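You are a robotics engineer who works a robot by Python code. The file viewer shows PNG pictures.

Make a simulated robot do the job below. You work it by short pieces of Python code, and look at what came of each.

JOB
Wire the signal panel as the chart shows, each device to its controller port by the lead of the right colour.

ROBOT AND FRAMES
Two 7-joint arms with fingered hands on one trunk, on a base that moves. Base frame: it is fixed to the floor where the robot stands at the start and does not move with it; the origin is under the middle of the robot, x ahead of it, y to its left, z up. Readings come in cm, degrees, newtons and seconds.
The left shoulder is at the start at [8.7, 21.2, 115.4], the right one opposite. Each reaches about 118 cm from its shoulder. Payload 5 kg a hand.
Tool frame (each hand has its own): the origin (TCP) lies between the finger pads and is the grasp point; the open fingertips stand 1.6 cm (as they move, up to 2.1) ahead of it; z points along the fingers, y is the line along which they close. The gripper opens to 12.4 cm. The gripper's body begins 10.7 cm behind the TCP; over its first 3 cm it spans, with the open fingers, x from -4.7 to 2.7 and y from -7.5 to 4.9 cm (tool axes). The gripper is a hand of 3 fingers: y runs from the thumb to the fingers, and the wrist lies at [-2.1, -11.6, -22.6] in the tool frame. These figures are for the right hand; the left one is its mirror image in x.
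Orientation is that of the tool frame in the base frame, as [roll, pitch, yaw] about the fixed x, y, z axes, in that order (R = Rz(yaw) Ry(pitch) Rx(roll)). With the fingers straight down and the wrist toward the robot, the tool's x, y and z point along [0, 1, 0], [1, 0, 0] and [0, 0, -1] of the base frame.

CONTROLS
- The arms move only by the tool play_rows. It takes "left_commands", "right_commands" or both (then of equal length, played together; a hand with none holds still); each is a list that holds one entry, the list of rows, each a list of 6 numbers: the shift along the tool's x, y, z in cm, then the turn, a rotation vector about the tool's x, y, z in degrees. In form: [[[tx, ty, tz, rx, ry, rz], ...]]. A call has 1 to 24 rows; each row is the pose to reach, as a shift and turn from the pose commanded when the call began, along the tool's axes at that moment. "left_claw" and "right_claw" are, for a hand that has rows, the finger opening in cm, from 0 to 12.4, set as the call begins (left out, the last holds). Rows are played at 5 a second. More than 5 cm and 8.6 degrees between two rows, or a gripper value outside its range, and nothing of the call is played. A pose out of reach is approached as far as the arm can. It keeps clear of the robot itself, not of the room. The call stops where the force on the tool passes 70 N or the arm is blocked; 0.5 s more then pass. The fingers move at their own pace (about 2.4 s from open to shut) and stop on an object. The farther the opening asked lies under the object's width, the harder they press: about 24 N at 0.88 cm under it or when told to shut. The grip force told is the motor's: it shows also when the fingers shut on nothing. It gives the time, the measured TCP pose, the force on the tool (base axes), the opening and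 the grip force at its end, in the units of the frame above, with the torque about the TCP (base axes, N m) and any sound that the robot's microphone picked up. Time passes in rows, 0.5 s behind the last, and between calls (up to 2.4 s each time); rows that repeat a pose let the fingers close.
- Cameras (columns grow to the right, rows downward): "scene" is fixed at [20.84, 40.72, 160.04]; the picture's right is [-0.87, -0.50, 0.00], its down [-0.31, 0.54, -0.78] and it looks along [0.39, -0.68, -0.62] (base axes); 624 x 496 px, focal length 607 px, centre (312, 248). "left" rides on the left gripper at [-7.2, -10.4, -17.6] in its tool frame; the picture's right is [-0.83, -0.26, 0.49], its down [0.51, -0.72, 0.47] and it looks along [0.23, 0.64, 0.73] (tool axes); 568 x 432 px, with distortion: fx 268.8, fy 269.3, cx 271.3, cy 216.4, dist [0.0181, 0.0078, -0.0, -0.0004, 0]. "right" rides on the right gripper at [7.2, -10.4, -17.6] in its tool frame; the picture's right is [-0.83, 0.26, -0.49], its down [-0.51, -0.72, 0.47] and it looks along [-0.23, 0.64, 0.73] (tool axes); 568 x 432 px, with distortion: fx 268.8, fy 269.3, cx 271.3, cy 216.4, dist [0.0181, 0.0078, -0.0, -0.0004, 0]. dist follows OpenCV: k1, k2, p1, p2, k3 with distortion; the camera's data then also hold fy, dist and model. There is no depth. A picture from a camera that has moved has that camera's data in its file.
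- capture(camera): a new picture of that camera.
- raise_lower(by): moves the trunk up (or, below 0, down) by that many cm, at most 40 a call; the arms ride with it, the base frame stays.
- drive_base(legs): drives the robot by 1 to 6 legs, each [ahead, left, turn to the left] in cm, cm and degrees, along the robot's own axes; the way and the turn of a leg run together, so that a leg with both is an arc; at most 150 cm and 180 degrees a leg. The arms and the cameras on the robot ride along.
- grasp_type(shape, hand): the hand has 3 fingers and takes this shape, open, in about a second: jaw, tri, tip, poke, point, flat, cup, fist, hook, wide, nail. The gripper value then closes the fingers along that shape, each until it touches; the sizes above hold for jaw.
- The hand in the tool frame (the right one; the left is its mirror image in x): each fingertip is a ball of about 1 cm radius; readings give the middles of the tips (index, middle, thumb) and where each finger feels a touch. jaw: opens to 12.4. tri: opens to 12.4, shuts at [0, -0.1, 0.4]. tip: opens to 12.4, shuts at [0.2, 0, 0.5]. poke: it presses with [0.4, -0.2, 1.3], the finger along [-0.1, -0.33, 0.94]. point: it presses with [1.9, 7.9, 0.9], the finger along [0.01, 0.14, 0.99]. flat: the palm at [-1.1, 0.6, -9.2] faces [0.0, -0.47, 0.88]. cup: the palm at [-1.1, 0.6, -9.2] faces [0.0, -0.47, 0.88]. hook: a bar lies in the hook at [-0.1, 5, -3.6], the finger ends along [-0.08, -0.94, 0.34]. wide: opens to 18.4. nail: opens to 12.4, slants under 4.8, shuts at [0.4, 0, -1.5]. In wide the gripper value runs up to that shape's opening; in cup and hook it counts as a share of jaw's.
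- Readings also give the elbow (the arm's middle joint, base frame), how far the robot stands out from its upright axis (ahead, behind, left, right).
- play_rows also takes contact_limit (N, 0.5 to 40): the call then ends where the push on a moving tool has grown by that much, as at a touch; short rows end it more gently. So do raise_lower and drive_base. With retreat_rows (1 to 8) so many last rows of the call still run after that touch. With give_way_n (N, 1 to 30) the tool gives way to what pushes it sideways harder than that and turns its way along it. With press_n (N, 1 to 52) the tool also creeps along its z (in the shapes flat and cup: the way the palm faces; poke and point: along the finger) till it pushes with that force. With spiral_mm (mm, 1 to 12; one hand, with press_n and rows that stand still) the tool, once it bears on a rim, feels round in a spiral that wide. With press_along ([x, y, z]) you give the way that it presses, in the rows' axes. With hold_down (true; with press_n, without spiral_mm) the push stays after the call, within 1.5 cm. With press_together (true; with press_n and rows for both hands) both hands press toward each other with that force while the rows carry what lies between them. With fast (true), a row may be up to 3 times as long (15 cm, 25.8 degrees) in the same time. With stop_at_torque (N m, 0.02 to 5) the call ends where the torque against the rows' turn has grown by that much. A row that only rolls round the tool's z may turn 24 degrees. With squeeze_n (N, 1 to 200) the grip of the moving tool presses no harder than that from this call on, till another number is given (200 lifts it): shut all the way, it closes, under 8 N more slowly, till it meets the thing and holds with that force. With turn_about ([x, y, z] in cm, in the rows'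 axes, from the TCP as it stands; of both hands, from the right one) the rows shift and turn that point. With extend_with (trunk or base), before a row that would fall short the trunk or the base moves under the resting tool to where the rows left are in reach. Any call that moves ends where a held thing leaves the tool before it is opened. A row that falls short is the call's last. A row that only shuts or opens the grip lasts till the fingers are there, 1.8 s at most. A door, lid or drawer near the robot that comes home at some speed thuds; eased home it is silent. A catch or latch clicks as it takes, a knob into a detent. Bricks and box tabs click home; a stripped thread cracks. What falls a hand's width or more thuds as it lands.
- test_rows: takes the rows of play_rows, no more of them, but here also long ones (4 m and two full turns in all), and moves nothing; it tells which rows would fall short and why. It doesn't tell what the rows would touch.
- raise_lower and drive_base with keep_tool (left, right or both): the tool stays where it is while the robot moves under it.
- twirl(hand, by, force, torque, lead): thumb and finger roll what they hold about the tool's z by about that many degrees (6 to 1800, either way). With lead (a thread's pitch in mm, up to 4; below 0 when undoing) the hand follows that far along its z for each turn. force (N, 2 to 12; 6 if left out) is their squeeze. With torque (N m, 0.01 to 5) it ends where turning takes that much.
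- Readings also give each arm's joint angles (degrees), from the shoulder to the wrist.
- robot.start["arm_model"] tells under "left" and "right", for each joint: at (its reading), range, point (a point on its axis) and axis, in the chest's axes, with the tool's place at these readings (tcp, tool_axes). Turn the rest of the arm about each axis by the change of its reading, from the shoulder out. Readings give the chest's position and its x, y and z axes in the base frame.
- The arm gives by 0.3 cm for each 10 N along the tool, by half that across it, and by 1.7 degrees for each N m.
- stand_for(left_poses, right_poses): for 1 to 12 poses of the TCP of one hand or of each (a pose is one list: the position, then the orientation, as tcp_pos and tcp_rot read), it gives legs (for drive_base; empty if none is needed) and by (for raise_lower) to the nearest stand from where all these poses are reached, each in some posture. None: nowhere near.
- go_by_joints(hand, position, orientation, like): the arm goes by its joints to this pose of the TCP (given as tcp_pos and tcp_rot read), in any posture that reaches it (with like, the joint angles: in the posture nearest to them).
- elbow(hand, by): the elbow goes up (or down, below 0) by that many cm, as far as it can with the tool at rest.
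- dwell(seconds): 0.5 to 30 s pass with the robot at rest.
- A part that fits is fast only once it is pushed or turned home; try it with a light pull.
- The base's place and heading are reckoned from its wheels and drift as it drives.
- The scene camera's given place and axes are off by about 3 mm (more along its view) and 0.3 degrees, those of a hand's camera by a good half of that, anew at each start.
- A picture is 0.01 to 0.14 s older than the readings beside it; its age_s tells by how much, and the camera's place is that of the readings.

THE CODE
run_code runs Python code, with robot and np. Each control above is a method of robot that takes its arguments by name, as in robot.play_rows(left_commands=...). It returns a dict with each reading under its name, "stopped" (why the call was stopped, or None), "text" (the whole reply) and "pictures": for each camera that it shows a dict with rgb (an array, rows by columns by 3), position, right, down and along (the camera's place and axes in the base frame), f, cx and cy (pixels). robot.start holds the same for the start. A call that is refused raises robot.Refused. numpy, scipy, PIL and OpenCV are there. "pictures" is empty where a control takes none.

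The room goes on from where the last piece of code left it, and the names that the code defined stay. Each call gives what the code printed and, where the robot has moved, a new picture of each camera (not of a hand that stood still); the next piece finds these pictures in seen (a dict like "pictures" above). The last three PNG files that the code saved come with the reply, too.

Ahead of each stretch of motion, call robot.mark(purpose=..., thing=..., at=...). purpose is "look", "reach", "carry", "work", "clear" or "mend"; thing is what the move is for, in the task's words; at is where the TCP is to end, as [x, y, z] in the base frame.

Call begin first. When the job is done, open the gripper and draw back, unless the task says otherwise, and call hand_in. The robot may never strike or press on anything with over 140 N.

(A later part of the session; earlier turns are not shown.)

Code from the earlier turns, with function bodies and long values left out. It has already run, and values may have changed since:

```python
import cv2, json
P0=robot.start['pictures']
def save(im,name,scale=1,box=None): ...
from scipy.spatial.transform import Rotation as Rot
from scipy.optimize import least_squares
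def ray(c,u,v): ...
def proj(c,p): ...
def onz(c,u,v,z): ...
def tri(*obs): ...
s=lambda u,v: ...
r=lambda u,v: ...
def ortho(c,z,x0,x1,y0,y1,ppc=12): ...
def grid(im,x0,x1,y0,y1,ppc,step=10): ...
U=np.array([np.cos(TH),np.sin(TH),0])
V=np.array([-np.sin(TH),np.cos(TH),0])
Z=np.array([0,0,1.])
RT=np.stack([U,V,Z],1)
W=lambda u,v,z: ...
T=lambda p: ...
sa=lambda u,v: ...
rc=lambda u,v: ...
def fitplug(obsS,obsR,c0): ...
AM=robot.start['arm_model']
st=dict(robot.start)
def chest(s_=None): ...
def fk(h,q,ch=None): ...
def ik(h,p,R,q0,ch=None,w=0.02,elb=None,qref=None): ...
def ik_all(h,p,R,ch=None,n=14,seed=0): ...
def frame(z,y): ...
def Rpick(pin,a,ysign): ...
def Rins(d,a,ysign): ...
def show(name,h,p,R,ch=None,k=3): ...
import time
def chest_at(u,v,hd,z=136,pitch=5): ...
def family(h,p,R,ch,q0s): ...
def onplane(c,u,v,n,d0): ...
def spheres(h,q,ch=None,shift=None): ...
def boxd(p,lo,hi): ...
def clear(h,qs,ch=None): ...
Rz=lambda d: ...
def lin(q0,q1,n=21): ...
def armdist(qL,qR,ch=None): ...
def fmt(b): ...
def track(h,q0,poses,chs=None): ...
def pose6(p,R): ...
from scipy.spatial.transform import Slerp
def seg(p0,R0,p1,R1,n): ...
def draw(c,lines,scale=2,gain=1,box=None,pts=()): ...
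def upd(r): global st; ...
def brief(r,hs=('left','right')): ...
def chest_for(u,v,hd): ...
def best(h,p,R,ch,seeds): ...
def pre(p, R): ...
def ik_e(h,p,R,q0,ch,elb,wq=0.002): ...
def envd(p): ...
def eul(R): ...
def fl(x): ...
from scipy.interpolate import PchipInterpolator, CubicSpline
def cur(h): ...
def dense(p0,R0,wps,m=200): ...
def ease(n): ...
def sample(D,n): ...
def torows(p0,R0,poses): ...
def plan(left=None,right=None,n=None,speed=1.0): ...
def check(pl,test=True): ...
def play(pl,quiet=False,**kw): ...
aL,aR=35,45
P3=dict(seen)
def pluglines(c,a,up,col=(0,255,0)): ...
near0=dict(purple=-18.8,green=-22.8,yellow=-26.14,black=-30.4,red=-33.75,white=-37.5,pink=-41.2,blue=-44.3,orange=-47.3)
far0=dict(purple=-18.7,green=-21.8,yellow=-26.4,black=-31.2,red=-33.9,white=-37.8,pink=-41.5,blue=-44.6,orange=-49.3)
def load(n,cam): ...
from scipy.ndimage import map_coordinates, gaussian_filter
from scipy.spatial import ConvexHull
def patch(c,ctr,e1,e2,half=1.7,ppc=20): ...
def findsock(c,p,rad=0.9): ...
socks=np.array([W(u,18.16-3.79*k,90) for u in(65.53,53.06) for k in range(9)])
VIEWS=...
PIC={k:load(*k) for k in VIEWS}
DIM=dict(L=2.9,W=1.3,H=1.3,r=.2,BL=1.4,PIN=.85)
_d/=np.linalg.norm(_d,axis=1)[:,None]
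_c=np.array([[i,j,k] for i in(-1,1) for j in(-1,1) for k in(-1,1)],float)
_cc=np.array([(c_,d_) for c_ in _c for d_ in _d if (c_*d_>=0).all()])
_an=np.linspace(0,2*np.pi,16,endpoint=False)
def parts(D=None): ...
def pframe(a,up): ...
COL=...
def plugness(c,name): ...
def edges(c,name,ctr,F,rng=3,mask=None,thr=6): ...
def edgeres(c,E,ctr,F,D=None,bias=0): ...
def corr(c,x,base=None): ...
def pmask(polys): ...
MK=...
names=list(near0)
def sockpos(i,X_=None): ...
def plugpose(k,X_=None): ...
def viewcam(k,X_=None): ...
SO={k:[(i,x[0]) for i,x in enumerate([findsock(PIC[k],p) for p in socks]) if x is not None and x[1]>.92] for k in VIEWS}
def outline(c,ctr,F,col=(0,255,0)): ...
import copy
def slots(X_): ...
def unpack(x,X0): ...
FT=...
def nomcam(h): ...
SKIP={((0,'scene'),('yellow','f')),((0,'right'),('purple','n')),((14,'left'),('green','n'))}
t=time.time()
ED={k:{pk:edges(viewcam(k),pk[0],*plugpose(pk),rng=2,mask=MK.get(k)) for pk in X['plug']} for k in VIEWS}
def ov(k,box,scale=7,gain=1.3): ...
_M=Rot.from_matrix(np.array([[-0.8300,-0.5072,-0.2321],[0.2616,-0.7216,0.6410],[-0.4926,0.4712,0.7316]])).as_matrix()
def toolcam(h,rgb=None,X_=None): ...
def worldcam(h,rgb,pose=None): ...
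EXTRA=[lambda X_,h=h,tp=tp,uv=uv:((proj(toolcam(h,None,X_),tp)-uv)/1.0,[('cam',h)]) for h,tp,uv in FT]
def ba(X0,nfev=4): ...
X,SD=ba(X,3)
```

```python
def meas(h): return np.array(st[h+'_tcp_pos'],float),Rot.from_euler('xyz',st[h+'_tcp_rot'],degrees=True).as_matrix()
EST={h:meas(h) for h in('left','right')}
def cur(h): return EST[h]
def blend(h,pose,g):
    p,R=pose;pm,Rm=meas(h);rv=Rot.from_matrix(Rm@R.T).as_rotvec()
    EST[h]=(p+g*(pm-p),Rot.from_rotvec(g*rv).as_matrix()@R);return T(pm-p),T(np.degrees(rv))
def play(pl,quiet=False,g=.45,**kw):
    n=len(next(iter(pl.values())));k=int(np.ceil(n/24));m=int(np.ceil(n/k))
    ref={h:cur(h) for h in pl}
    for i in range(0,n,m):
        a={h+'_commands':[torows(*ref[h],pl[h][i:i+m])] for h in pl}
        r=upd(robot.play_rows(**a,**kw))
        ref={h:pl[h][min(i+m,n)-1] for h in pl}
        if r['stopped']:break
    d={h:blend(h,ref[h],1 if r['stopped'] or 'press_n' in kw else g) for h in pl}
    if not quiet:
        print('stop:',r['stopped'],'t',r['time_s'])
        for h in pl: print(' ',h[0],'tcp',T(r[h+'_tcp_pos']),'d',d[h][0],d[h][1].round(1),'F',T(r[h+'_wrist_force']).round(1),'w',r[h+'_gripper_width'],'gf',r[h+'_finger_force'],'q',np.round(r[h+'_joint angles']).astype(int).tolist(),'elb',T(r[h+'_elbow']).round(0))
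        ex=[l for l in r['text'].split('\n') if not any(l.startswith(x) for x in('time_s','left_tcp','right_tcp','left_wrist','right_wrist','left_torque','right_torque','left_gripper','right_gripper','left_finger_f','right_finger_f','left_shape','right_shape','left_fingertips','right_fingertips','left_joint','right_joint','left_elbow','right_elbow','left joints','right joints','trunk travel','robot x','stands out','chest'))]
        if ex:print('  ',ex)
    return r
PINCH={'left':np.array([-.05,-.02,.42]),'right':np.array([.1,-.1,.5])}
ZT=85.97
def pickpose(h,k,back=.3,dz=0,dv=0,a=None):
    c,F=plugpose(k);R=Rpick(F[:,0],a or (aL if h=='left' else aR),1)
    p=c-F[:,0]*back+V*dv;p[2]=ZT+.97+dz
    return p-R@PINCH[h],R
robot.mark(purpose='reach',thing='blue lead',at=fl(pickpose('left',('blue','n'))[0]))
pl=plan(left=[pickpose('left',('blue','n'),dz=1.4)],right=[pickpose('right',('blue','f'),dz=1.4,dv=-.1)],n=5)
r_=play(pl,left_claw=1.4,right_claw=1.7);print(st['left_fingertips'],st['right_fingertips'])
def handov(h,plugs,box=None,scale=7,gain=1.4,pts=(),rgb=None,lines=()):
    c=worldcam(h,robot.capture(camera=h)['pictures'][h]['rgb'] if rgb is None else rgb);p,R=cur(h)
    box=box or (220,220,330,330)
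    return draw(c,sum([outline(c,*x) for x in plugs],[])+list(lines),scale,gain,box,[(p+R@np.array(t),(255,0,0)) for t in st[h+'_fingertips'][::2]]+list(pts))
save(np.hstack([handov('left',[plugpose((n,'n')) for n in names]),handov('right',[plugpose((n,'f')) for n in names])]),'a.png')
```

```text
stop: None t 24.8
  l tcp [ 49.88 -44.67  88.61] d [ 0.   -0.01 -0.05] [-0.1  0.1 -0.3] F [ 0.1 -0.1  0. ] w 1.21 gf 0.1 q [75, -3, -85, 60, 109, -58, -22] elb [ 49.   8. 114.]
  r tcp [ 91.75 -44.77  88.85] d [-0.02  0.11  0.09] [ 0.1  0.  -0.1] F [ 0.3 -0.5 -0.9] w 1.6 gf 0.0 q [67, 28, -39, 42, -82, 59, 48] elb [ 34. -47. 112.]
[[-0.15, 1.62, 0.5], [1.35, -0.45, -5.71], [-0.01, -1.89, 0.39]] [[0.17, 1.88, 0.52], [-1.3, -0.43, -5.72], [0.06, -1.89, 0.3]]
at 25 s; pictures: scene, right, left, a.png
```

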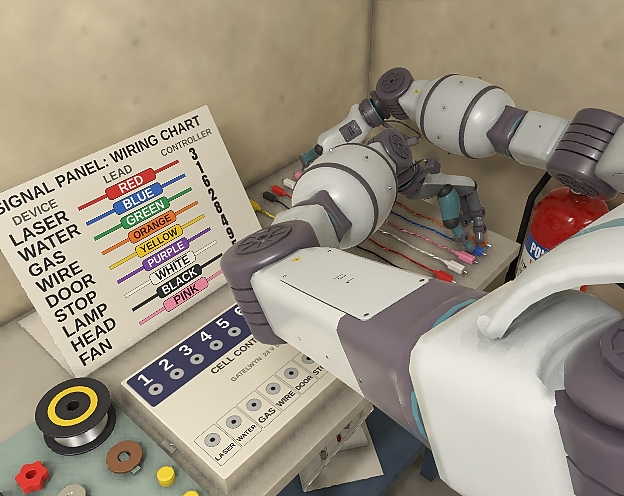

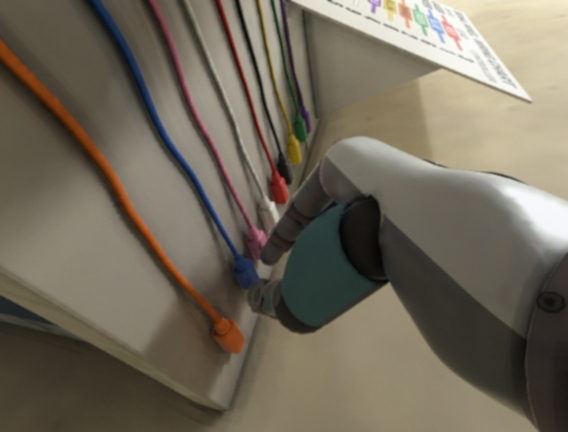

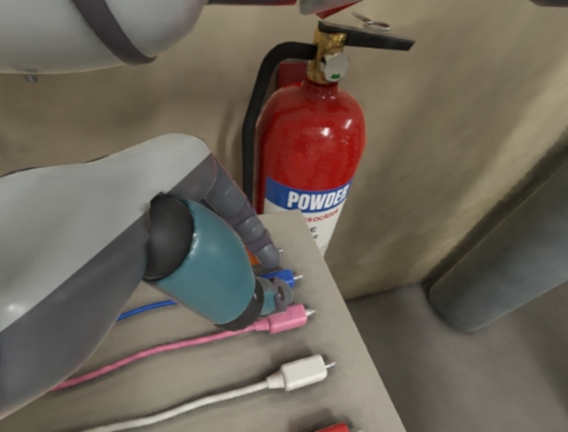

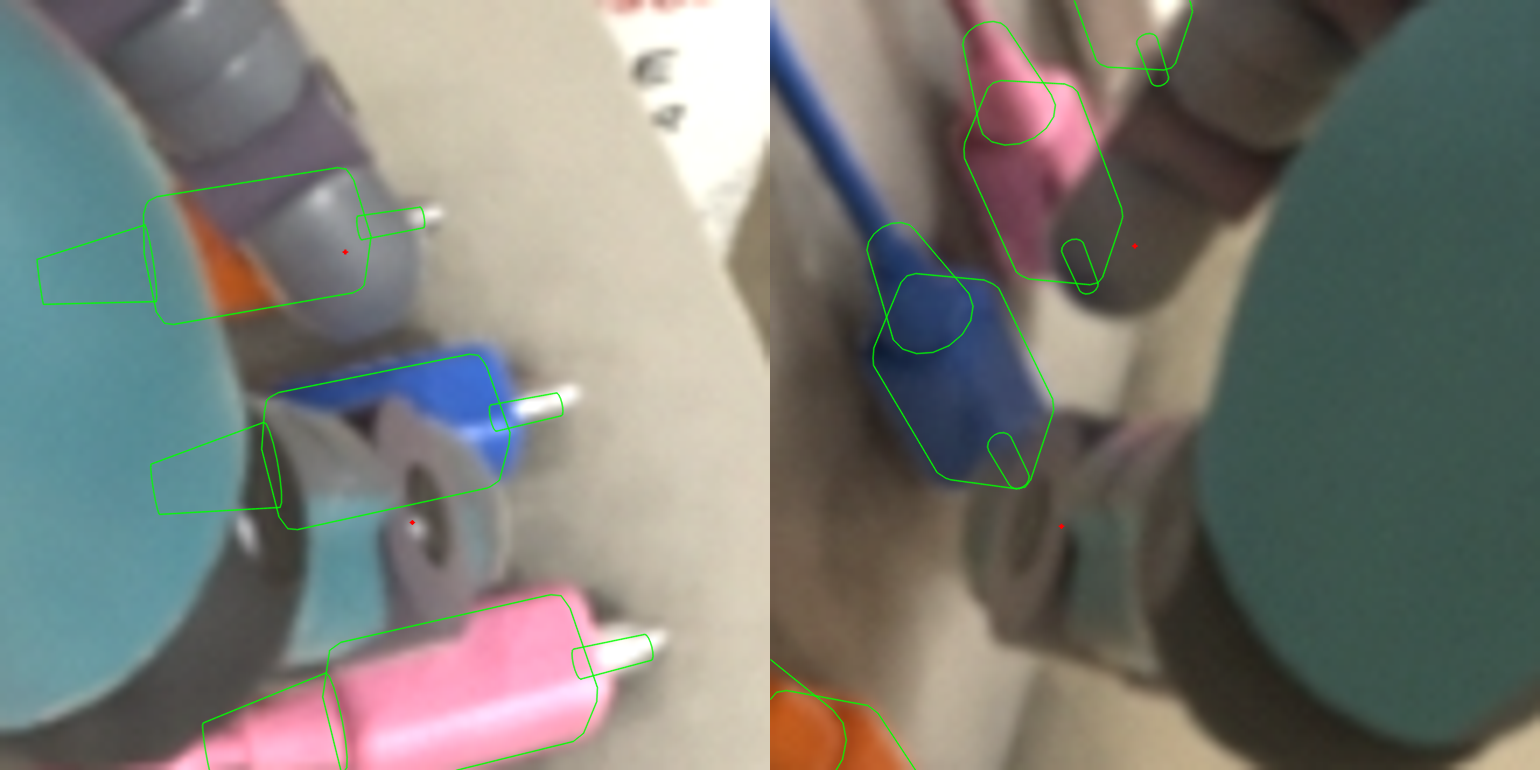

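```python
P5=dict(seen)
def shift(h,d): p,R=cur(h);return p+d,R
pl=plan(left=[shift('left',W(-.15,-.17,-.2)),shift('left',W(-.15,-.17,-1.55))],right=[shift('right',W(0,-.18,-.2)),shift('right',W(0,-.18,-1.6))],n=6)
r_=play(pl,contact_limit=3.5)
def tips(h):
    p,R=meas(h);return T(np.array([p+R@np.array(t) for t in st[h+'_fingertips'][::2]]))
print(tips('left'),tips('right'))
save(np.hstack([handov('left',[plugpose((n,'n')) for n in names]),handov('right',[plugpose((n,'f')) for n in names])]),'a.png')
```

```text
stop: stopped in row 6 (left hand): the force on the tool changed by as much as was asked; the commanded pose now lies on the row's line, as far along as the tool got t 26.5
  l tcp [ 49.91 -44.71  87.58] d [0.18 0.12 0.5 ] [-0.  -0.  -0.1] F [-0.  -0.3  0.8] w 1.26 gf 0.0 q [74, -3, -85, 60, 108, -58, -23] elb [ 49.   7. 113.]
  r tcp [ 91.67 -45.18  87.8 ] d [-0.1  -0.17  0.6 ] [-0.1  0.1 -0.1] F [ 0.2 -0.6  0. ] w 1.88 gf 0.0 q [67, 27, -38, 40, -81, 59, 46] elb [ 35. -47. 112.]
   ['left_touch: [-, -, [0.72, -2.13, 1.38]]', "stopped in row 6 (left hand): the force on the tool changed by as much as was asked; the commanded pose now lies on the row's line, as far along as the tool got"]
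[[ 49.43 -46.44  87.19]
 [ 49.7  -42.82  87.26]] [[ 91.95 -43.33  87.29]
 [ 91.89 -47.15  87.57]]
at 27 s; pictures: scene, right, left, a.png
```

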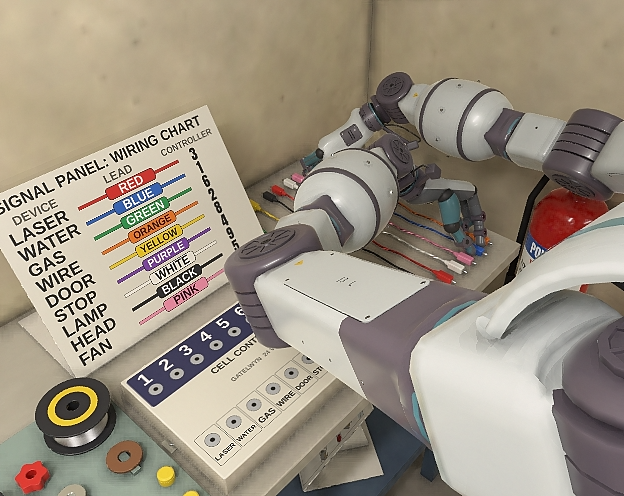

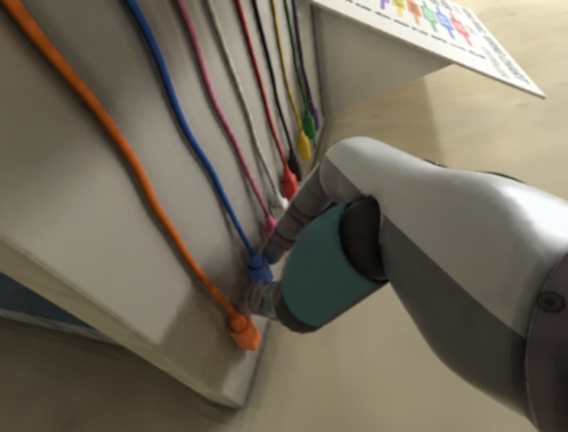

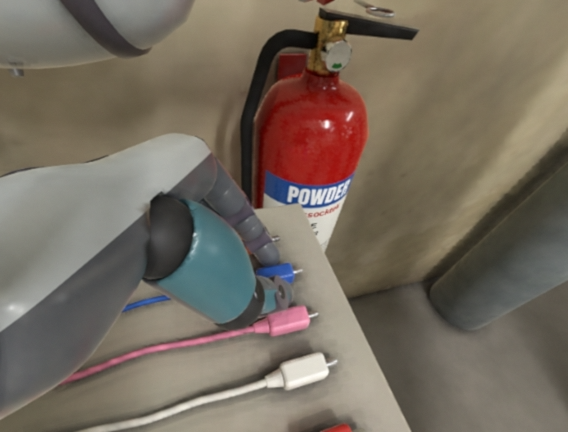

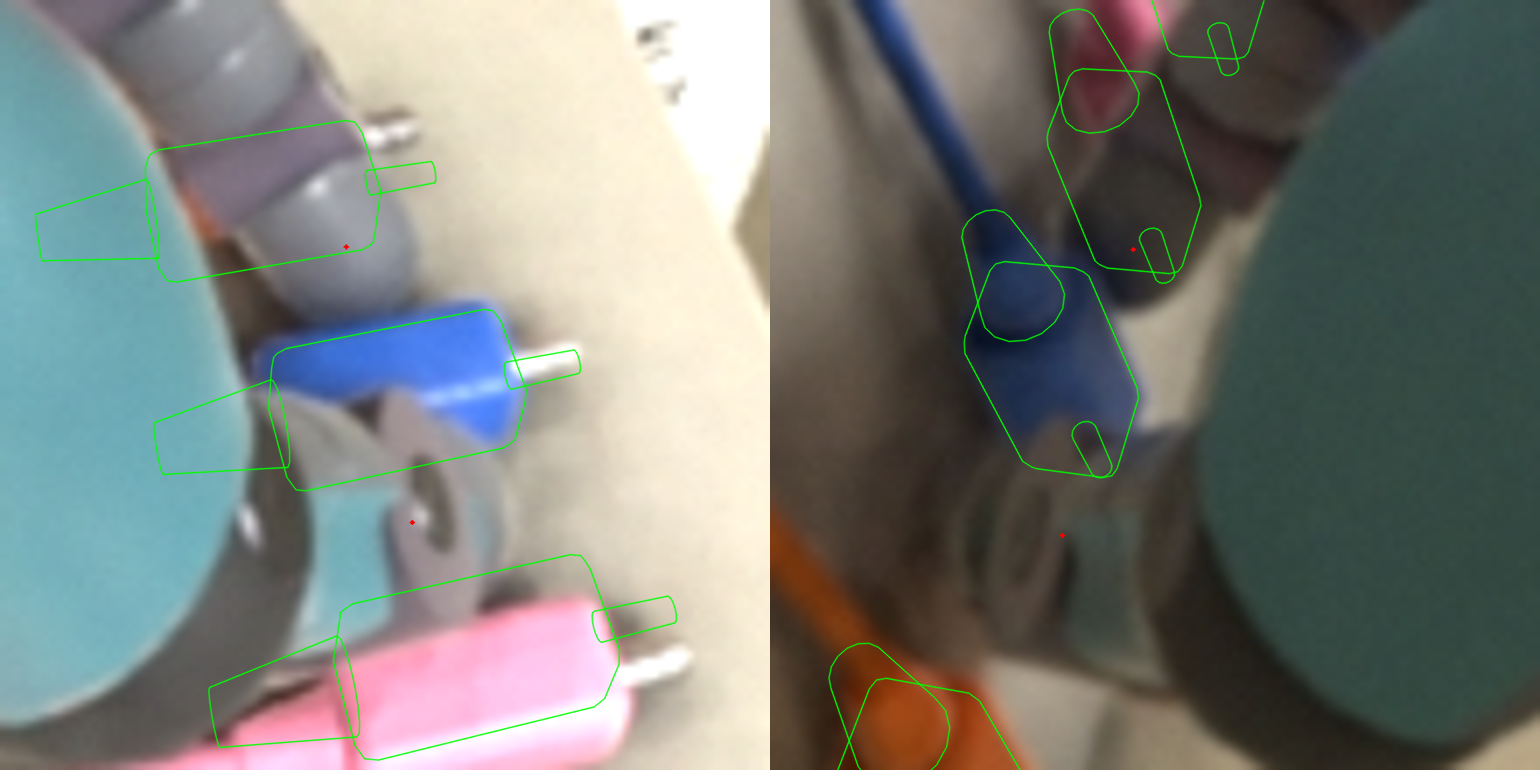

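```python
def hold(hs,n,**kw): return play({h:[cur(h)]*n for h in hs},**kw)
r_=hold(['left','right'],4,press_n=3.5,press_along=[.64,0,.77]);print(tips('left'),tips('right'))
r_=hold(['left','right'],4,left_claw=0,right_claw=0,squeeze_n=14,press_n=3.5,press_along=[.64,0,.77]);print(tips('left'),tips('right'))
print(st['left_fingertips'],st['right_fingertips'])
save(np.hstack([handov('left',[plugpose(('blue','n'))]),handov('right',[plugpose(('blue','f'))])]),'a.png')
```

```text
stop: None t 27.8
  l tcp [ 49.89 -44.67  87.57] d [-0.02  0.05 -0.01] [ 0. -0. -0.] F [2.5 0.2 3.9] w 1.41 gf 0.1 q [74, -4, -84, 59, 108, -58, -23] elb [ 49.   7. 113.]
  r tcp [ 91.79 -45.18  87.68] d [ 0.12 -0.   -0.12] [ 0.1 -0.2  0. ] F [-1.2 -0.5  5.6] w 1.56 gf 0.2 q [67, 27, -38, 39, -81, 60, 46] elb [ 35. -46. 112.]
   ['left_mean force: [0.49, -0.22, 2.96]', 'left_touch: [-, -, [0.76, -2.06, 1.51]]', 'right_mean force: [-0.31, -0.16, 3.01]', 'right_touch: [[0.6, 2.01, 1.71], -, -]']
[[ 49.4  -46.39  87.18]
 [ 49.72 -42.85  87.32]] [[ 92.08 -43.56  87.11]
 [ 92.02 -47.15  87.44]]
stop: None t 30.0
  l tcp [ 49.87 -44.69  87.57] d [-0.02 -0.02  0.  ] [ 0.2 -0.  -0. ] F [1.3 1.5 1.5] w 0.91 gf 13.7 q [74, -4, -84, 59, 108, -58, -23] elb [ 49.   7. 113.]
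  r tcp [ 91.81 -45.09  87.68] d [0.02 0.1  0.  ] [-0.1  0.1 -0.1] F [-0.4  1.1  4. ] w 0.79 gf 14.4 q [67, 27, -38, 39, -81, 59, 46] elb [ 35. -47. 112.]
   ['left_mean force: [0.05, 0.32, 3.83]', 'left_touch: [[-0.23, 0.75, 0.57], -, [0.09, -0.87, 0.61]]', 'right_mean force: [0.27, -0.64, 3.81]', 'right_touch: [[0.52, 0.95, 0.77], -, [-0.03, -0.75, 0.32]]']
[[ 49.24 -46.07  87.25]
 [ 49.73 -43.21  87.32]] [[ 91.94 -43.71  87.16]
 [ 92.   -46.63  87.42]]
[[-0.32, 1.39, 0.61], [1.25, -0.15, -7.09], [0.01, -1.48, 0.3]] [[0.28, 1.38, 0.46], [-1.35, -0.22, -7.11], [0.05, -1.54, 0.31]]
at 30 s; pictures: scene, right, left, a.png
```

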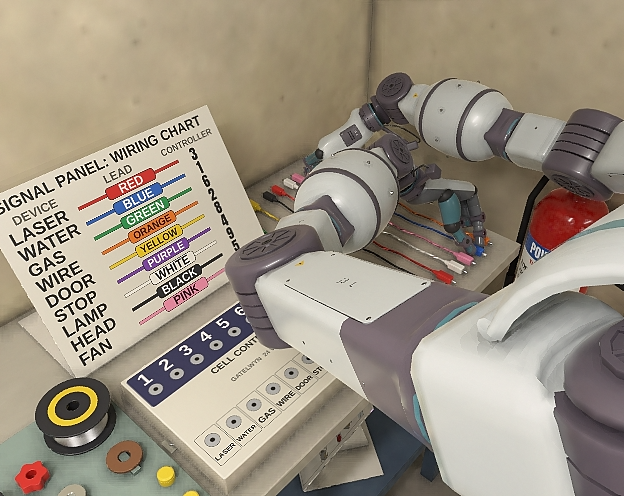

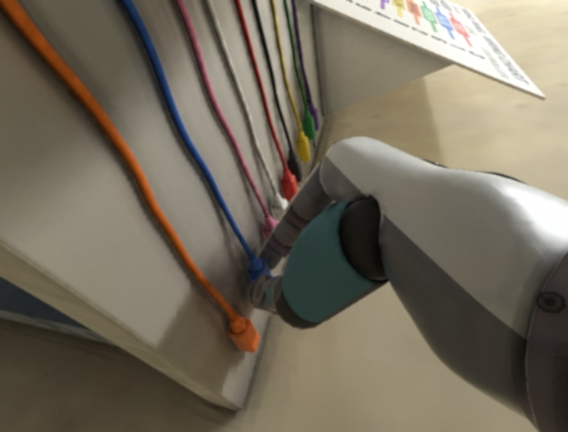

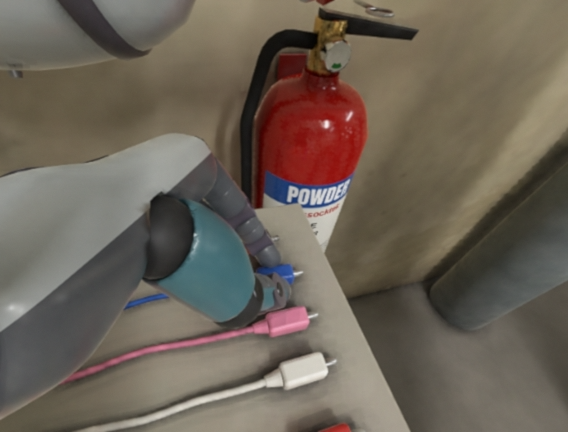

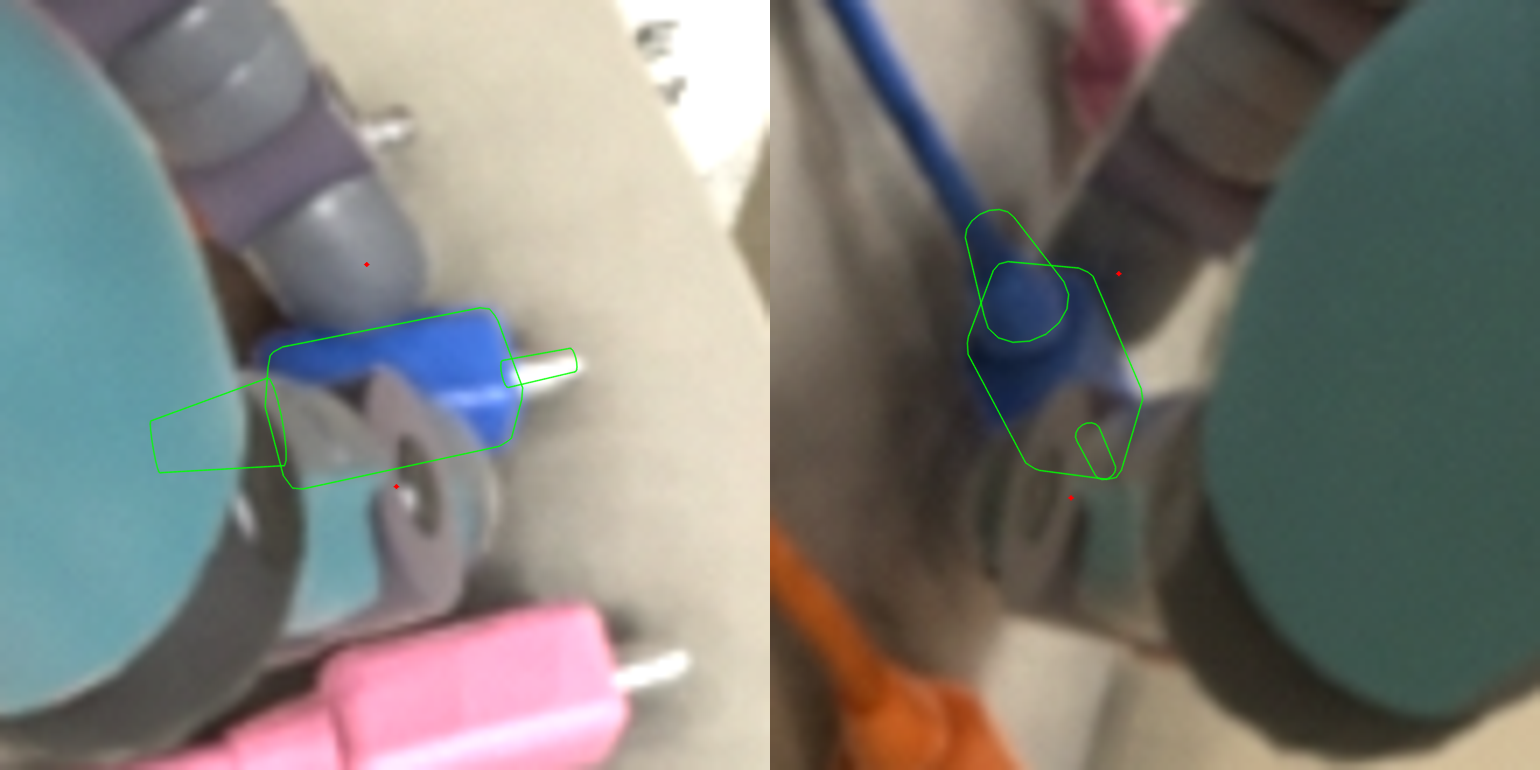

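```python
robot.mark(purpose='carry',thing='blue lead',at=fl(cur('left')[0]+Z*2.5))
pl=plan(left=[shift('left',W(.3,0,2.5))],right=[shift('right',W(-.3,0,2.5))],n=4)
r_=play(pl);print(st['left_fingertips'],st['right_fingertips'])
c_,F_=plugpose(('blue','n'));c2,F2=plugpose(('blue','f'))
save(np.hstack([handov('left',[(c_+W(.3,0,2.5),F_)]),handov('right',[(c2+W(-.3,0,2.5),F2)])]),'a.png')
```

```text
stop: None t 31.3
  l tcp [ 50.23 -44.77  89.99] d [ 0.06 -0.07 -0.08] [-0.2  0.   0. ] F [ 0.5 -0.7 -0.3] w 0.89 gf 5.9 q [76, -3, -84, 61, 108, -59, -21] elb [ 50.   7. 114.]
  r tcp [ 91.51 -45.29  90.  ] d [-0.   -0.21 -0.18] [-0.1  0.1  0. ] F [-0.4  0.8  0.2] w 0.84 gf 6.2 q [67, 29, -39, 44, -81, 60, 50] elb [ 34. -48. 113.]
   ['left_touch: [[-0.3, 0.68, 0.51], -, [0.01, -0.7, 0.4]]', 'right_touch: [[0.25, 0.71, 0.51], -, [0.11, -0.68, 0.42]]']
[[-0.32, 1.39, 0.61], [1.25, -0.15, -7.09], [0.01, -1.48, 0.3]] [[0.26, 1.41, 0.61], [-1.35, -0.22, -7.11], [0.05, -1.54, 0.31]]
at 32 s; pictures: scene, right, left, a.png
```

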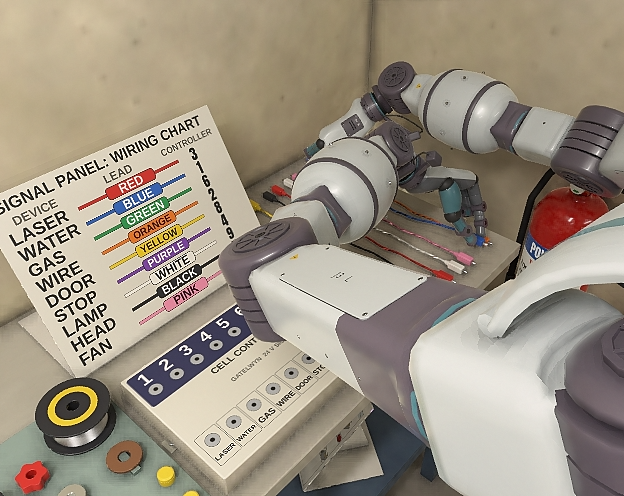

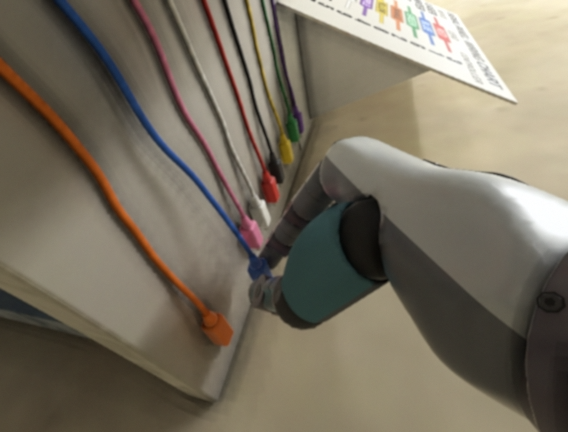

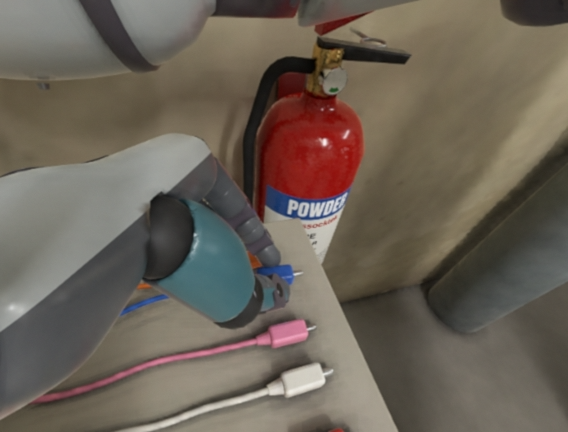

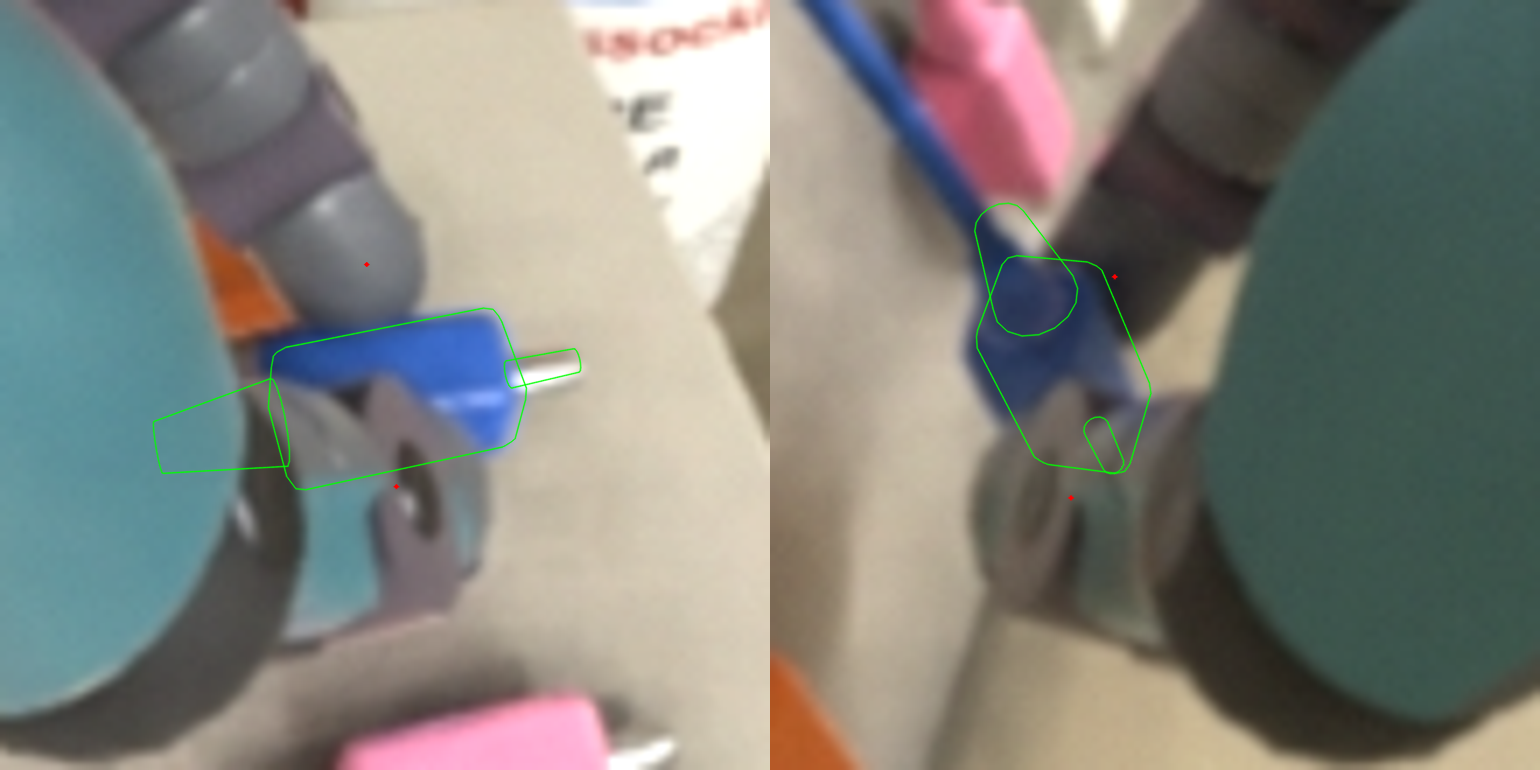

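```python
def totool(h,c,F,pose=None):
    p,R=pose or cur(h);return (c-p)@R,R.T@F
G={'left':totool('left',c_+W(.3,0,2.5),Rz(3)@F_),'right':totool('right',c2+W(-.3,0,2.4),F2)}
print(G)
TIP=DIM['L']/2+.88
def inspose(h,i,height,psi=0,off=np.zeros(3)):
    "tool pose with the pin tip at `height` over socket i"
    g,Fg=G[h]
    R=Rins(Rz(psi)@(-U if h=='left' else -V),aL if h=='left' else aR,1)
    a=R@Fg[:,0];ax=np.cross(a,-Z);R=Rot.from_rotvec(ax/max(np.linalg.norm(ax),1e-9)*np.arccos(np.clip(-a[2],-1,1))).as_matrix()@R
    return sockpos(i)+off+Z*height-R@(g+Fg[:,0]*TIP),R
def mid(Ra,Rb,t): return Slerp([0,1],Rot.from_matrix([Ra,Rb]))(t).as_matrix()
def carry_wps(eL,eR,zL=107,zR=109):
    (pl_,Rl),(pr_,Rr_)=cur('left'),cur('right');a,b=T(pl_),T(pr_);ea,eb=T(eL[0]),T(eR[0])
    lv=lambda t:a[1]+(ea[1]-a[1])*t;rv=lambda t:b[1]+(eb[1]-b[1])*t
    L=[(W(50,lv(.08),zL-8),mid(Rl,eL[1],.15)),(W(49,lv(.5),zL),mid(Rl,eL[1],.6)),(W(52,lv(.95),zL-5),mid(Rl,eL[1],.96)),eL]
    R_=[(W(b[0]-7,rv(.05),zR-8),mid(Rr_,eR[1],.15)),(W(73,rv(.42),zR),mid(Rr_,eR[1],.6)),(W(67,rv(.93),zR-5),mid(Rr_,eR[1],.96)),eR]
    return L,R_
eL=inspose('left',10,2.0);eR=inspose('right',0,2.5)
wl,wr=carry_wps(eL,eR)
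pl=plan(left=wl,right=wr,n=24)
Q=check(pl)
for h in Q:
    for q in Q[h][::3]+Q[h][-1:]:print(h,q.round(0),T(fk(h,q)[2][3]).round(0))
print([round(np.linalg.norm(a[0]-b[0])) for a,b in zip(pl['left'],pl['right'])],[armdist(a,b)[0] for a,b in zip(Q['left'],Q['right'])])
```

```text
{'left': (array([ 0.02, -0.08,  1.1 ]), array([[-0.82,  0.05, -0.57],
       [ 0.06,  1.  , -0.  ],
       [ 0.57, -0.03, -0.82]])), 'right': (array([0.37, 0.3 , 1.15]), array([[-0.71,  0.  , -0.71],
       [ 0.  ,  1.  ,  0.  ],
       [ 0.71, -0.  , -0.71]]))}
left 24 err 6.69 q [77, 79, -110, 142, -22, -38, 18] {'table': (3.8, 'hand', 0), 'panel': (3.5, 'hand', 23), 'ext': (6.1, 'hand', 0), 'jig': (7.0, 'hand', 23)}
   left hand would fall short: row 16, 17, 18, 19, 20, 21, 22, 23, 24 (row 16: joint 4 at its end (1 is at the shoulder); short by 1.7 cm and 2.0 degrees; another posture of the arm reaches the last pose; with extend_with the robot looks for a place from which the rows are in reach)
right 24 err 15.08 q [17, -23, -8, 106, -164, 77, 172] {'back': (7.1, 'hand', 0), 'side': (8.4, 'fore', 8), 'table': (0.8, 'hand', 23), 'panel': (-2.9, 'hand', 23), 'chart': (10.9, 'hand', 23), 'ext': (1.7, 'fore', 11)}
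   right hand would fall short: row 13, 14, 15, 16, 17, 18, 19, 20, 21, 22, 23, 24 (row 13: the arm would meet the other arm; short by 3.4 cm and 5.0 degrees; the last pose is in reach with the trunk moved by -10.0 cm; with extend_with the robot looks for a place from which the rows are in reach)
arms (2.8, 'hand', 'fore')
left [ 77.  -2. -84.  64. 107. -58. -19.] [ 50.   9. 115.]
left [ 86.   7. -88.  84.  98. -54.  -5.] [ 54.  15. 121.]
left [ 94.  17. -92. 105.  82. -52.   8.] [ 56.  24. 128.]
left [ 99.  28. -94. 122.  67. -54.  16.] [ 55.  32. 132.]
left [100.  39. -97. 136.  51. -58.  19.] [ 52.  41. 133.]
left [  99.   53. -101.  144.   37.  -57.   14.] [ 46.  51. 132.]
left [  94.   70. -106.  144.   20.  -49.    7.] [ 35.  61. 131.]
left [  82.   80. -110.  144.  -10.  -39.   12.] [ 27.  65. 130.]
left [  77.   79. -110.  142.  -22.  -38.   18.] [ 27.  64. 129.]
right [ 66.  31. -39.  48. -82.  59.  55.] [ 33. -49. 112.]
right [ 64.  40. -40.  70. -84.  58.  86.] [ 28. -55. 114.]
right [ 63.  45. -42.  85. -88.  55. 120.] [ 25. -58. 115.]
right [ 63.  46. -45.  98. -97.  52. 157.] [ 25. -58. 115.]
right [  47.   22.  -19.  106. -122.   76.  172.] [ 27. -42. 100.]
right [  38.  -16.   -1.  111. -153.   96.  172.] [ 26. -12.  95.]
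right [  31.  -23.   -4.  111. -164.   92.  172.] [21. -5. 95.]
right [  20.  -23.   -8.  108. -164.   83.  172.] [14. -4. 92.]
right [  17.  -23.   -8.  106. -164.   77.  172.] [11. -3. 92.]
[41, 39, 37, 35, 34, 32, 31, 29, 28, 27, 25, 24, 23, 22, 21, 20, 19, 18, 17, 16, 15, 14, 14, 13] [5.4, 5.4, 5.8, 6.9, 8.4, 10.0, 9.8, 9.4, 9.1, 9.0, 9.1, 9.1, 9.1, 6.7, 4.2, 3.1, 2.8, 6.3, 8.8, 8.9, 9.1, 8.5, 7.6, 7.4]
at 32 s; pictures: scene
```

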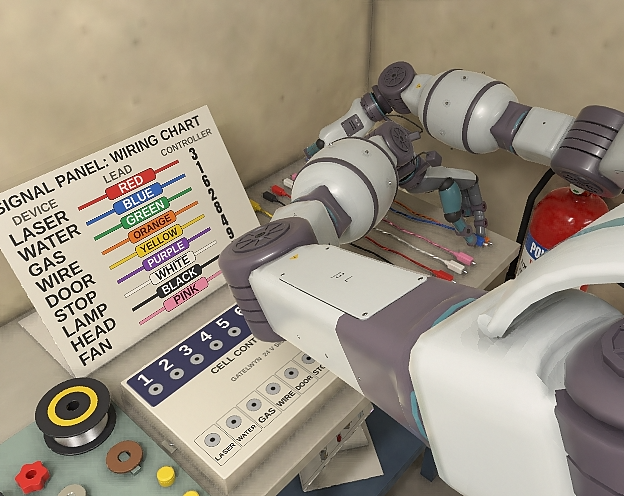

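```python
def jplan(h,Pwps,end,qend,n,sched=None,start=None,q0=None):
    "TCP through Pwps to pose end; joints stay near the straight joint line (sched: share of the turn at each time)"
    p0,R0=start or cur(h);q0=np.array(st[h+'_joint angles'] if q0 is None else q0,float)
    q0,_=ik(h,p0,R0,q0);qend=np.array(qend,float)
    P=np.array([p0]+list(Pwps)+[end[0]]);s_=np.r_[0,np.cumsum(np.linalg.norm(np.diff(P,axis=0),axis=1)+3)];s_/=s_[-1]
    f=PchipInterpolator(s_,T(P));lo,hi=np.array(AM[h]['range']).T;out=[];Qs=[];q=q0
    for t in ease(n):
        p=RT@f(min(t,1));tt=t if sched is None else float(PchipInterpolator(*sched)(min(t,1)));qr=q0+(qend-q0)*tt
        g=least_squares(lambda x:np.r_[fk(h,np.r_[x,qr[4:]])[0]-p,.004*(x-qr[:4])],np.clip(qr[:4],lo[:4]+1,hi[:4]-3),bounds=(lo[:4],hi[:4]-2),max_nfev=25)
        q=np.r_[g.x,qr[4:]];Qs.append(q);out.append((p,fk(h,q)[1]))
    out[-1]=end
    return out,Qs
def steps(h,poses):
    ps=[cur(h)]+poses
    return max(np.linalg.norm(a[0]-b[0]) for a,b in zip(ps,ps[1:])).round(1),max(np.degrees(Rot.from_matrix(a[1]@b[1].T).magnitude()) for a,b in zip(ps,ps[1:])).round(1)
eL=inspose('left',10,1.5,psi=20);eR=inspose('right',0,2.5)
qeR,e=ik_e('right',*eR,[62,19,-79,102,22,-45,96],None,W(36,-42,110));print(qeR.round(0),e)
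qeL,e=ik_e('left',*eL,[60,70,-95,135,-10,-40,10],None,W(30,62,122));print(qeL.round(0),e)
n=24
pR_,QR=jplan('right',[W(85,-43,100),W(73,-15,107),W(67,14,103)],eR,qeR,n)
pL_,QL=jplan('left',[W(50,-40,99),W(50,-13,104),W(52,11,100)],eL,qeL,n)
pl={'left':pL_,'right':pR_};print(steps('left',pL_),steps('right',pR_))
Q=check(pl)
for h,QQ in(('left',QL),('right',QR)):
    for i in list(range(2,n,3)):print(h,QQ[i].round(0),Q[h][i].round(0),T(fk(h,Q[h][i])[2][3]).round(0),T(pl[h][i][1]@G[h][1][:,0]).round(1))
print([round(np.linalg.norm(a[0]-b[0])) for a,b in zip(pl['left'],pl['right'])],[armdist(a,b)[0] for a,b in zip(Q['left'],Q['right'])])
```

```text
[ 68.  21. -83. 105.  25. -45. 100.] 0.00011465536075091447
[ 61.  69. -96. 144. -20. -67.  21.] 0.261964839734258
(np.float64(3.7), np.float64(6.7)) (np.float64(4.5), np.float64(8.2))
left 24 err 6.86 q [72, 68, -108, 144, -20, -68, 26] {'table': (3.7, 'hand', 0), 'panel': (2.9, 'hand', 23), 'ext': (6.0, 'hand', 0), 'jig': (6.0, 'hand', 21)}
   left hand would fall short: row 16, 17, 18, 19, 20, 21, 22, 23, 24 (row 16: joint 4 at its end (1 is at the shoulder); short by 3.7 cm and 5.0 degrees; no clear posture reaches the last pose from here; it does with the base 0.0 cm ahead and 10.0 to the left; it does with the tool turned by [9.0, 0.0, 12.0] degrees about the base axes; with extend_with the robot looks for a place from which the rows are in reach)
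right 24 err 15.08 q [17, -23, -8, 106, -164, 77, 172] {'back': (7.1, 'hand', 0), 'side': (10.9, 'up', 5), 'table': (0.8, 'hand', 23), 'panel': (-2.9, 'hand', 23), 'chart': (10.9, 'hand', 23), 'ext': (0.1, 'up', 4), 'jig': (11.4, 'hand', 20)}
   right hand would fall short: row 8, 9, 10, 11, 12, 13, 14, 15, 16, 17, 18, 19, 20, 21, 22, 23, 24 (row 8: the arm would meet the other arm; short by 0.5 cm and 1.0 degrees; the last pose is in reach with the trunk moved by -10.0 cm; with extend_with the robot looks for a place from which the rows are in reach)
arms (1.6, 'hand', 'cam')
left [ 78.   2. -80.  77.  96. -60. -17.] [ 82.   3. -86.  77. 101. -56. -17.] [ 53.  12. 119.] [-1.   0.1 -0.2]
left [ 80.  11. -79.  96.  79. -61. -11.] [ 89.  12. -90.  96.  86. -51.  -9.] [ 56.  19. 124.] [-0.9  0.1 -0.5]
left [ 79.  23. -79. 116.  61. -62.  -5.] [ 94.  24. -94. 116.  65. -49.   2.] [ 55.  29. 128.] [-0.7  0.1 -0.7]
left [ 78.  37. -80. 133.  44. -63.   0.] [ 92.  38. -95. 133.  43. -54.  11.] [ 52.  40. 128.] [-0.5  0.  -0.9]
left [ 77.  49. -86. 142.  27. -64.   6.] [ 89.  49. -97. 144.  26. -61.  14.] [ 47.  49. 127.] [-0.3 -0.  -1. ]
left [ 80.  57. -97. 142.  10. -65.  12.] [  85.   60. -102.  144.   11.  -69.   14.] [ 40.  56. 127.] [-0.2  0.  -1. ]
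left [  75.   64. -102.  142.   -7.  -66.   17.] [  78.   67. -105.  144.   -7.  -70.   18.] [ 35.  60. 126.] [-0.  0. -1.]
left [ 64.  67. -99. 142. -20. -67.  21.] [  72.   68. -108.  144.  -20.  -68.   26.] [ 33.  60. 124.] [ 0. -0. -1.]
right [ 62.  41. -43.  66. -71.  49.  55.] [ 58.  38. -34.  66. -79.  54.  56.] [ 26. -53. 110.] [ 1.  -0.   0.1]
right [ 57.  50. -46.  82. -57.  35.  62.] [ 48.  42. -28.  82. -73.  44.  68.] [ 20. -56. 108.] [ 1.  -0.1  0.2]
right [ 55.  53. -51.  96. -43.  21.  68.] [ 42.  42. -28.  96. -71.  34.  86.] [ 17. -55. 105.] [ 1.  -0.2  0. ]
right [ 59.  51. -62. 106. -28.   7.  75.] [ 43.  42. -38. 106. -78.  20. 115.] [ 17. -55. 105.] [ 1.  -0.2 -0.2]
right [ 61.  44. -68. 111. -14.  -7.  82.] [  41.   34.  -41.  111. -117.   19.  171.] [ 19. -49. 101.] [ 0.8 -0.1 -0.5]
right [ 64.  34. -75. 111.  -0. -21.  89.] [  24.   -6.  -17.  111. -135.   54.  172.] [ 15. -18.  90.] [ 0.6  0.  -0.8]
right [ 67.  26. -79. 109.  14. -35.  95.] [  19.  -23.  -10.  110. -157.   72.  172.] [13. -3. 92.] [ 0.3  0.1 -1. ]
right [ 68.  21. -83. 105.  25. -45. 100.] [  17.  -23.   -8.  106. -164.   77.  172.] [11. -3. 92.] [-0.  0. -1.]
[41, 39, 37, 36, 34, 33, 31, 29, 28, 26, 25, 24, 23, 22, 21, 20, 19, 18, 17, 16, 15, 14, 14, 13] [4.8, 3.8, 3.8, 4.8, 6.4, 8.0, 9.0, 9.7, 8.4, 7.2, 6.1, 4.8, 3.8, 2.9, 2.5, 1.6, 1.7, 3.2, 5.0, 5.1, 5.0, 6.1, 5.6, 5.4]
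at 32 s; pictures: scene
```

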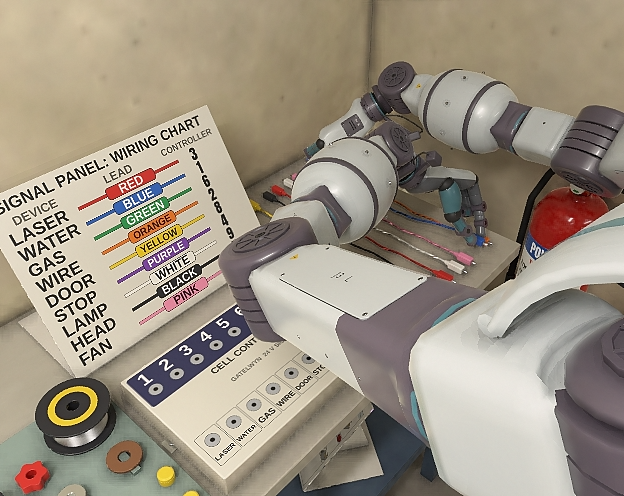

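```python
def check(pl,test=True):
    Q={}
    for h,poses in pl.items():
        qs,er=track(h,st[h+'_joint angles'],poses);Q[h]=qs;lo,hi=np.array(AM[h]['range']).T
        print(h,len(poses),steps(h,poses),'err',er.max().round(2),'margin',np.minimum(np.array(qs)-lo,hi-np.array(qs)).min(0).round(0).astype(int).tolist(),'q',qs[-1].round(0).astype(int).tolist(),{k:v for k,v in fmt(clear(h,qs)).items() if v[0]<6})
    n=len(next(iter(Q.values())))
    A=Q.get('left',[st['left_joint angles']]*n);B=Q.get('right',[st['right_joint angles']]*n)
    print('arms',min((*armdist(a,b),i) for i,(a,b) in enumerate(zip(A,B))))
    if test:
        idx=np.unique(np.round(np.linspace(0,n-1,min(n,24))).astype(int))
        print('  ',[l[:330] for l in robot.test_rows(**{h+'_commands':[torows(*cur(h),[pl[h][i] for i in idx])] for h in pl})['text'].split('\n') if 'fingertips' not in l])
    return Q
def crossplan(h,Pwps,end,n,q0=None,iters=4,wend=None):
    p0,R0=cur(h);q0,_=ik(h,p0,R0,np.array(st[h+'_joint angles'] if q0 is None else q0,float))
    P=np.array([p0]+list(Pwps)+[end[0]]);s_=np.r_[0,np.cumsum(np.linalg.norm(np.diff(P,axis=0),axis=1)+3)];s_/=s_[-1]
    f=PchipInterpolator(s_,T(P));wend=np.array(wend,float)
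    for it in range(iters):
        q=q0.copy();out=[];Qs=[];tp=0
        for t in ease(n):
            for tt in np.linspace(tp,min(t,1),5)[1:]:
                pp,RR,pts,ax=fk(h,q);J=np.vstack([np.cross(ax,pp-pts).T/30,ax.T]);Jp=J.T@np.linalg.inv(J@J.T+1e-5*np.eye(6))
                v=(RT@f(tt)-pp)/30;want=np.radians(q0[4:]+(wend-q0[4:])*tt-q[4:])-Jp[4:,:3]@v
                A=Jp[4:,3:];w=np.linalg.solve(A.T@A+.02*np.eye(3),A.T@want);q=q+np.degrees(Jp@np.r_[v,w])
            tp=t;out.append((RT@f(min(t,1)),fk(h,q)[1]));Qs.append(q.copy())
        qe,_=track(h,q,[end]);wend=wend+.8*(qe[0][4:]-q[4:])
    dR=Rot.from_matrix(end[1]@out[-1][1].T).as_rotvec();print('end gap',np.degrees(np.linalg.norm(dR)),wend)
    out=[(p,Rot.from_rotvec(dR*max(0,2*t-1)).as_matrix()@R) for (p,R),t in zip(out,ease(n))]
    return out,Qs
eL=inspose('left',10,1.5,psi=-20);eR=inspose('right',0,3.0)
n=24
pR_,QR=crossplan('right',[W(86,-43,100),W(74,-16,106),W(67,13,103)],eR,n,wend=[22,-45,96])
wl=[(W(50,-39,99),mid(cur('left')[1],eL[1],.1)),(W(50,-10,103),mid(cur('left')[1],eL[1],.5)),(W(52,12,98.5),mid(cur('left')[1],eL[1],.92)),eL]
pl={'left':plan(left=wl,n=n)['left'],'right':pR_}
Q=check(pl)
for i in list(range(2,n,3)):print(QR[i].round(0),Q['right'][i].round(0),T(fk('right',Q['right'][i])[2][3]).round(0),T(pl['right'][i][1]@G['right'][1][:,0]).round(1),Q['left'][i].round(0))
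```

```text
end gap 3.570251415232637 [ 25.82 -56.99  70.45]
left 24 (np.float64(3.1), np.float64(5.5)) err 0.0 margin [81, 21, 51, 3, 56, 56, 135] q [58, 84, -87, 136, 3, -8, -15] {'table': (3.7, 'hand', 0), 'panel': (3.0, 'hand', 23), 'jig': (5.5, 'hand', 23)}
right 24 (np.float64(4.4), np.float64(46.0)) err 25.32 margin [75, 0, 78, 30, 85, 58, 81] q [57, 19, -69, 105, 26, -51, 86] {'table': (2.9, 'fore', 8), 'panel': (2.1, 'fore', 10), 'ext': (0.6, 'fore', 3), 'jig': (4.0, 'hand', 23)}
arms (-3.0, 'hand', 'cam', 16)
   ['left hand would fall short: row 11, 13 (row 11: the arm would meet the other arm; short by 2.1 cm and 3.0 degrees; another posture of the arm reaches the last pose; with extend_with the robot looks for a place from which the rows are in reach)', 'right hand would fall short: row 11, 13 (row 11: the arm would meet the other arm; short by 3.5 cm and 21.0 degrees; the last pose is in reach with the trunk moved by -10.0 cm; with extend_with the robot looks for a place from which the rows are in reach)']
[ 52.  35. -27.  66. -71.  48.  52.] [ 52.  35. -27.  66. -71.  48.  52.] [ 25. -52. 107.] [ 1.  -0.1  0.2] [ 80.   3. -84.  74. 105. -57. -14.]
[ 35.  29. -10.  82. -57.  33.  55.] [ 35.  29. -11.  82. -56.  32.  55.] [ 17. -46.  98.] [ 0.9 -0.5  0.2] [ 86.  14. -86.  93.  97. -54.  -8.]
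[ 21.   1.   3.  97. -42.  17.  58.] [ 21.   1.   2.  97. -42.  17.  57.] [ 12. -24.  89.] [ 0.8 -0.6 -0.2] [ 88.  26. -88. 109.  88. -52.  -7.]
[ 16. -55.  19. 107. -29.   2.  62.] [ 17. -23.  15. 112. -37.  -4.  68.] [11. -5. 91.] [ 0.7 -0.  -0.7] [ 89.  38. -89. 121.  80. -50.  -9.]
[ 23.  18. -30. 113. -13. -14.  64.] [ 27.  23. -35. 113. -31. -16.  85.] [ 12. -40.  93.] [ 0.8 -0.2 -0.6] [ 89.  52. -90. 132.  69. -46. -14.]
[ 34.  19. -45. 114.   1. -29.  67.] [ 42.  26. -55. 114. -10. -30.  86.] [ 22. -43.  98.] [ 0.6  0.  -0.8] [ 85.  67. -92. 139.  58. -38. -25.]
[ 41.  15. -51. 112.  15. -45.  70.] [ 53.  22. -65. 112.  11. -42.  86.] [ 29. -41. 101.] [ 0.3  0.1 -0.9] [ 78.  81. -96. 140.  44. -21. -37.]
[ 44.  12. -54. 105.  26. -56.  72.] [ 57.  19. -69. 105.  26. -51.  86.] [ 33. -39. 103.] [-0.  0. -1.] [ 58.  84. -87. 136.   3.  -8. -15.]
at 32 s; pictures: scene
```

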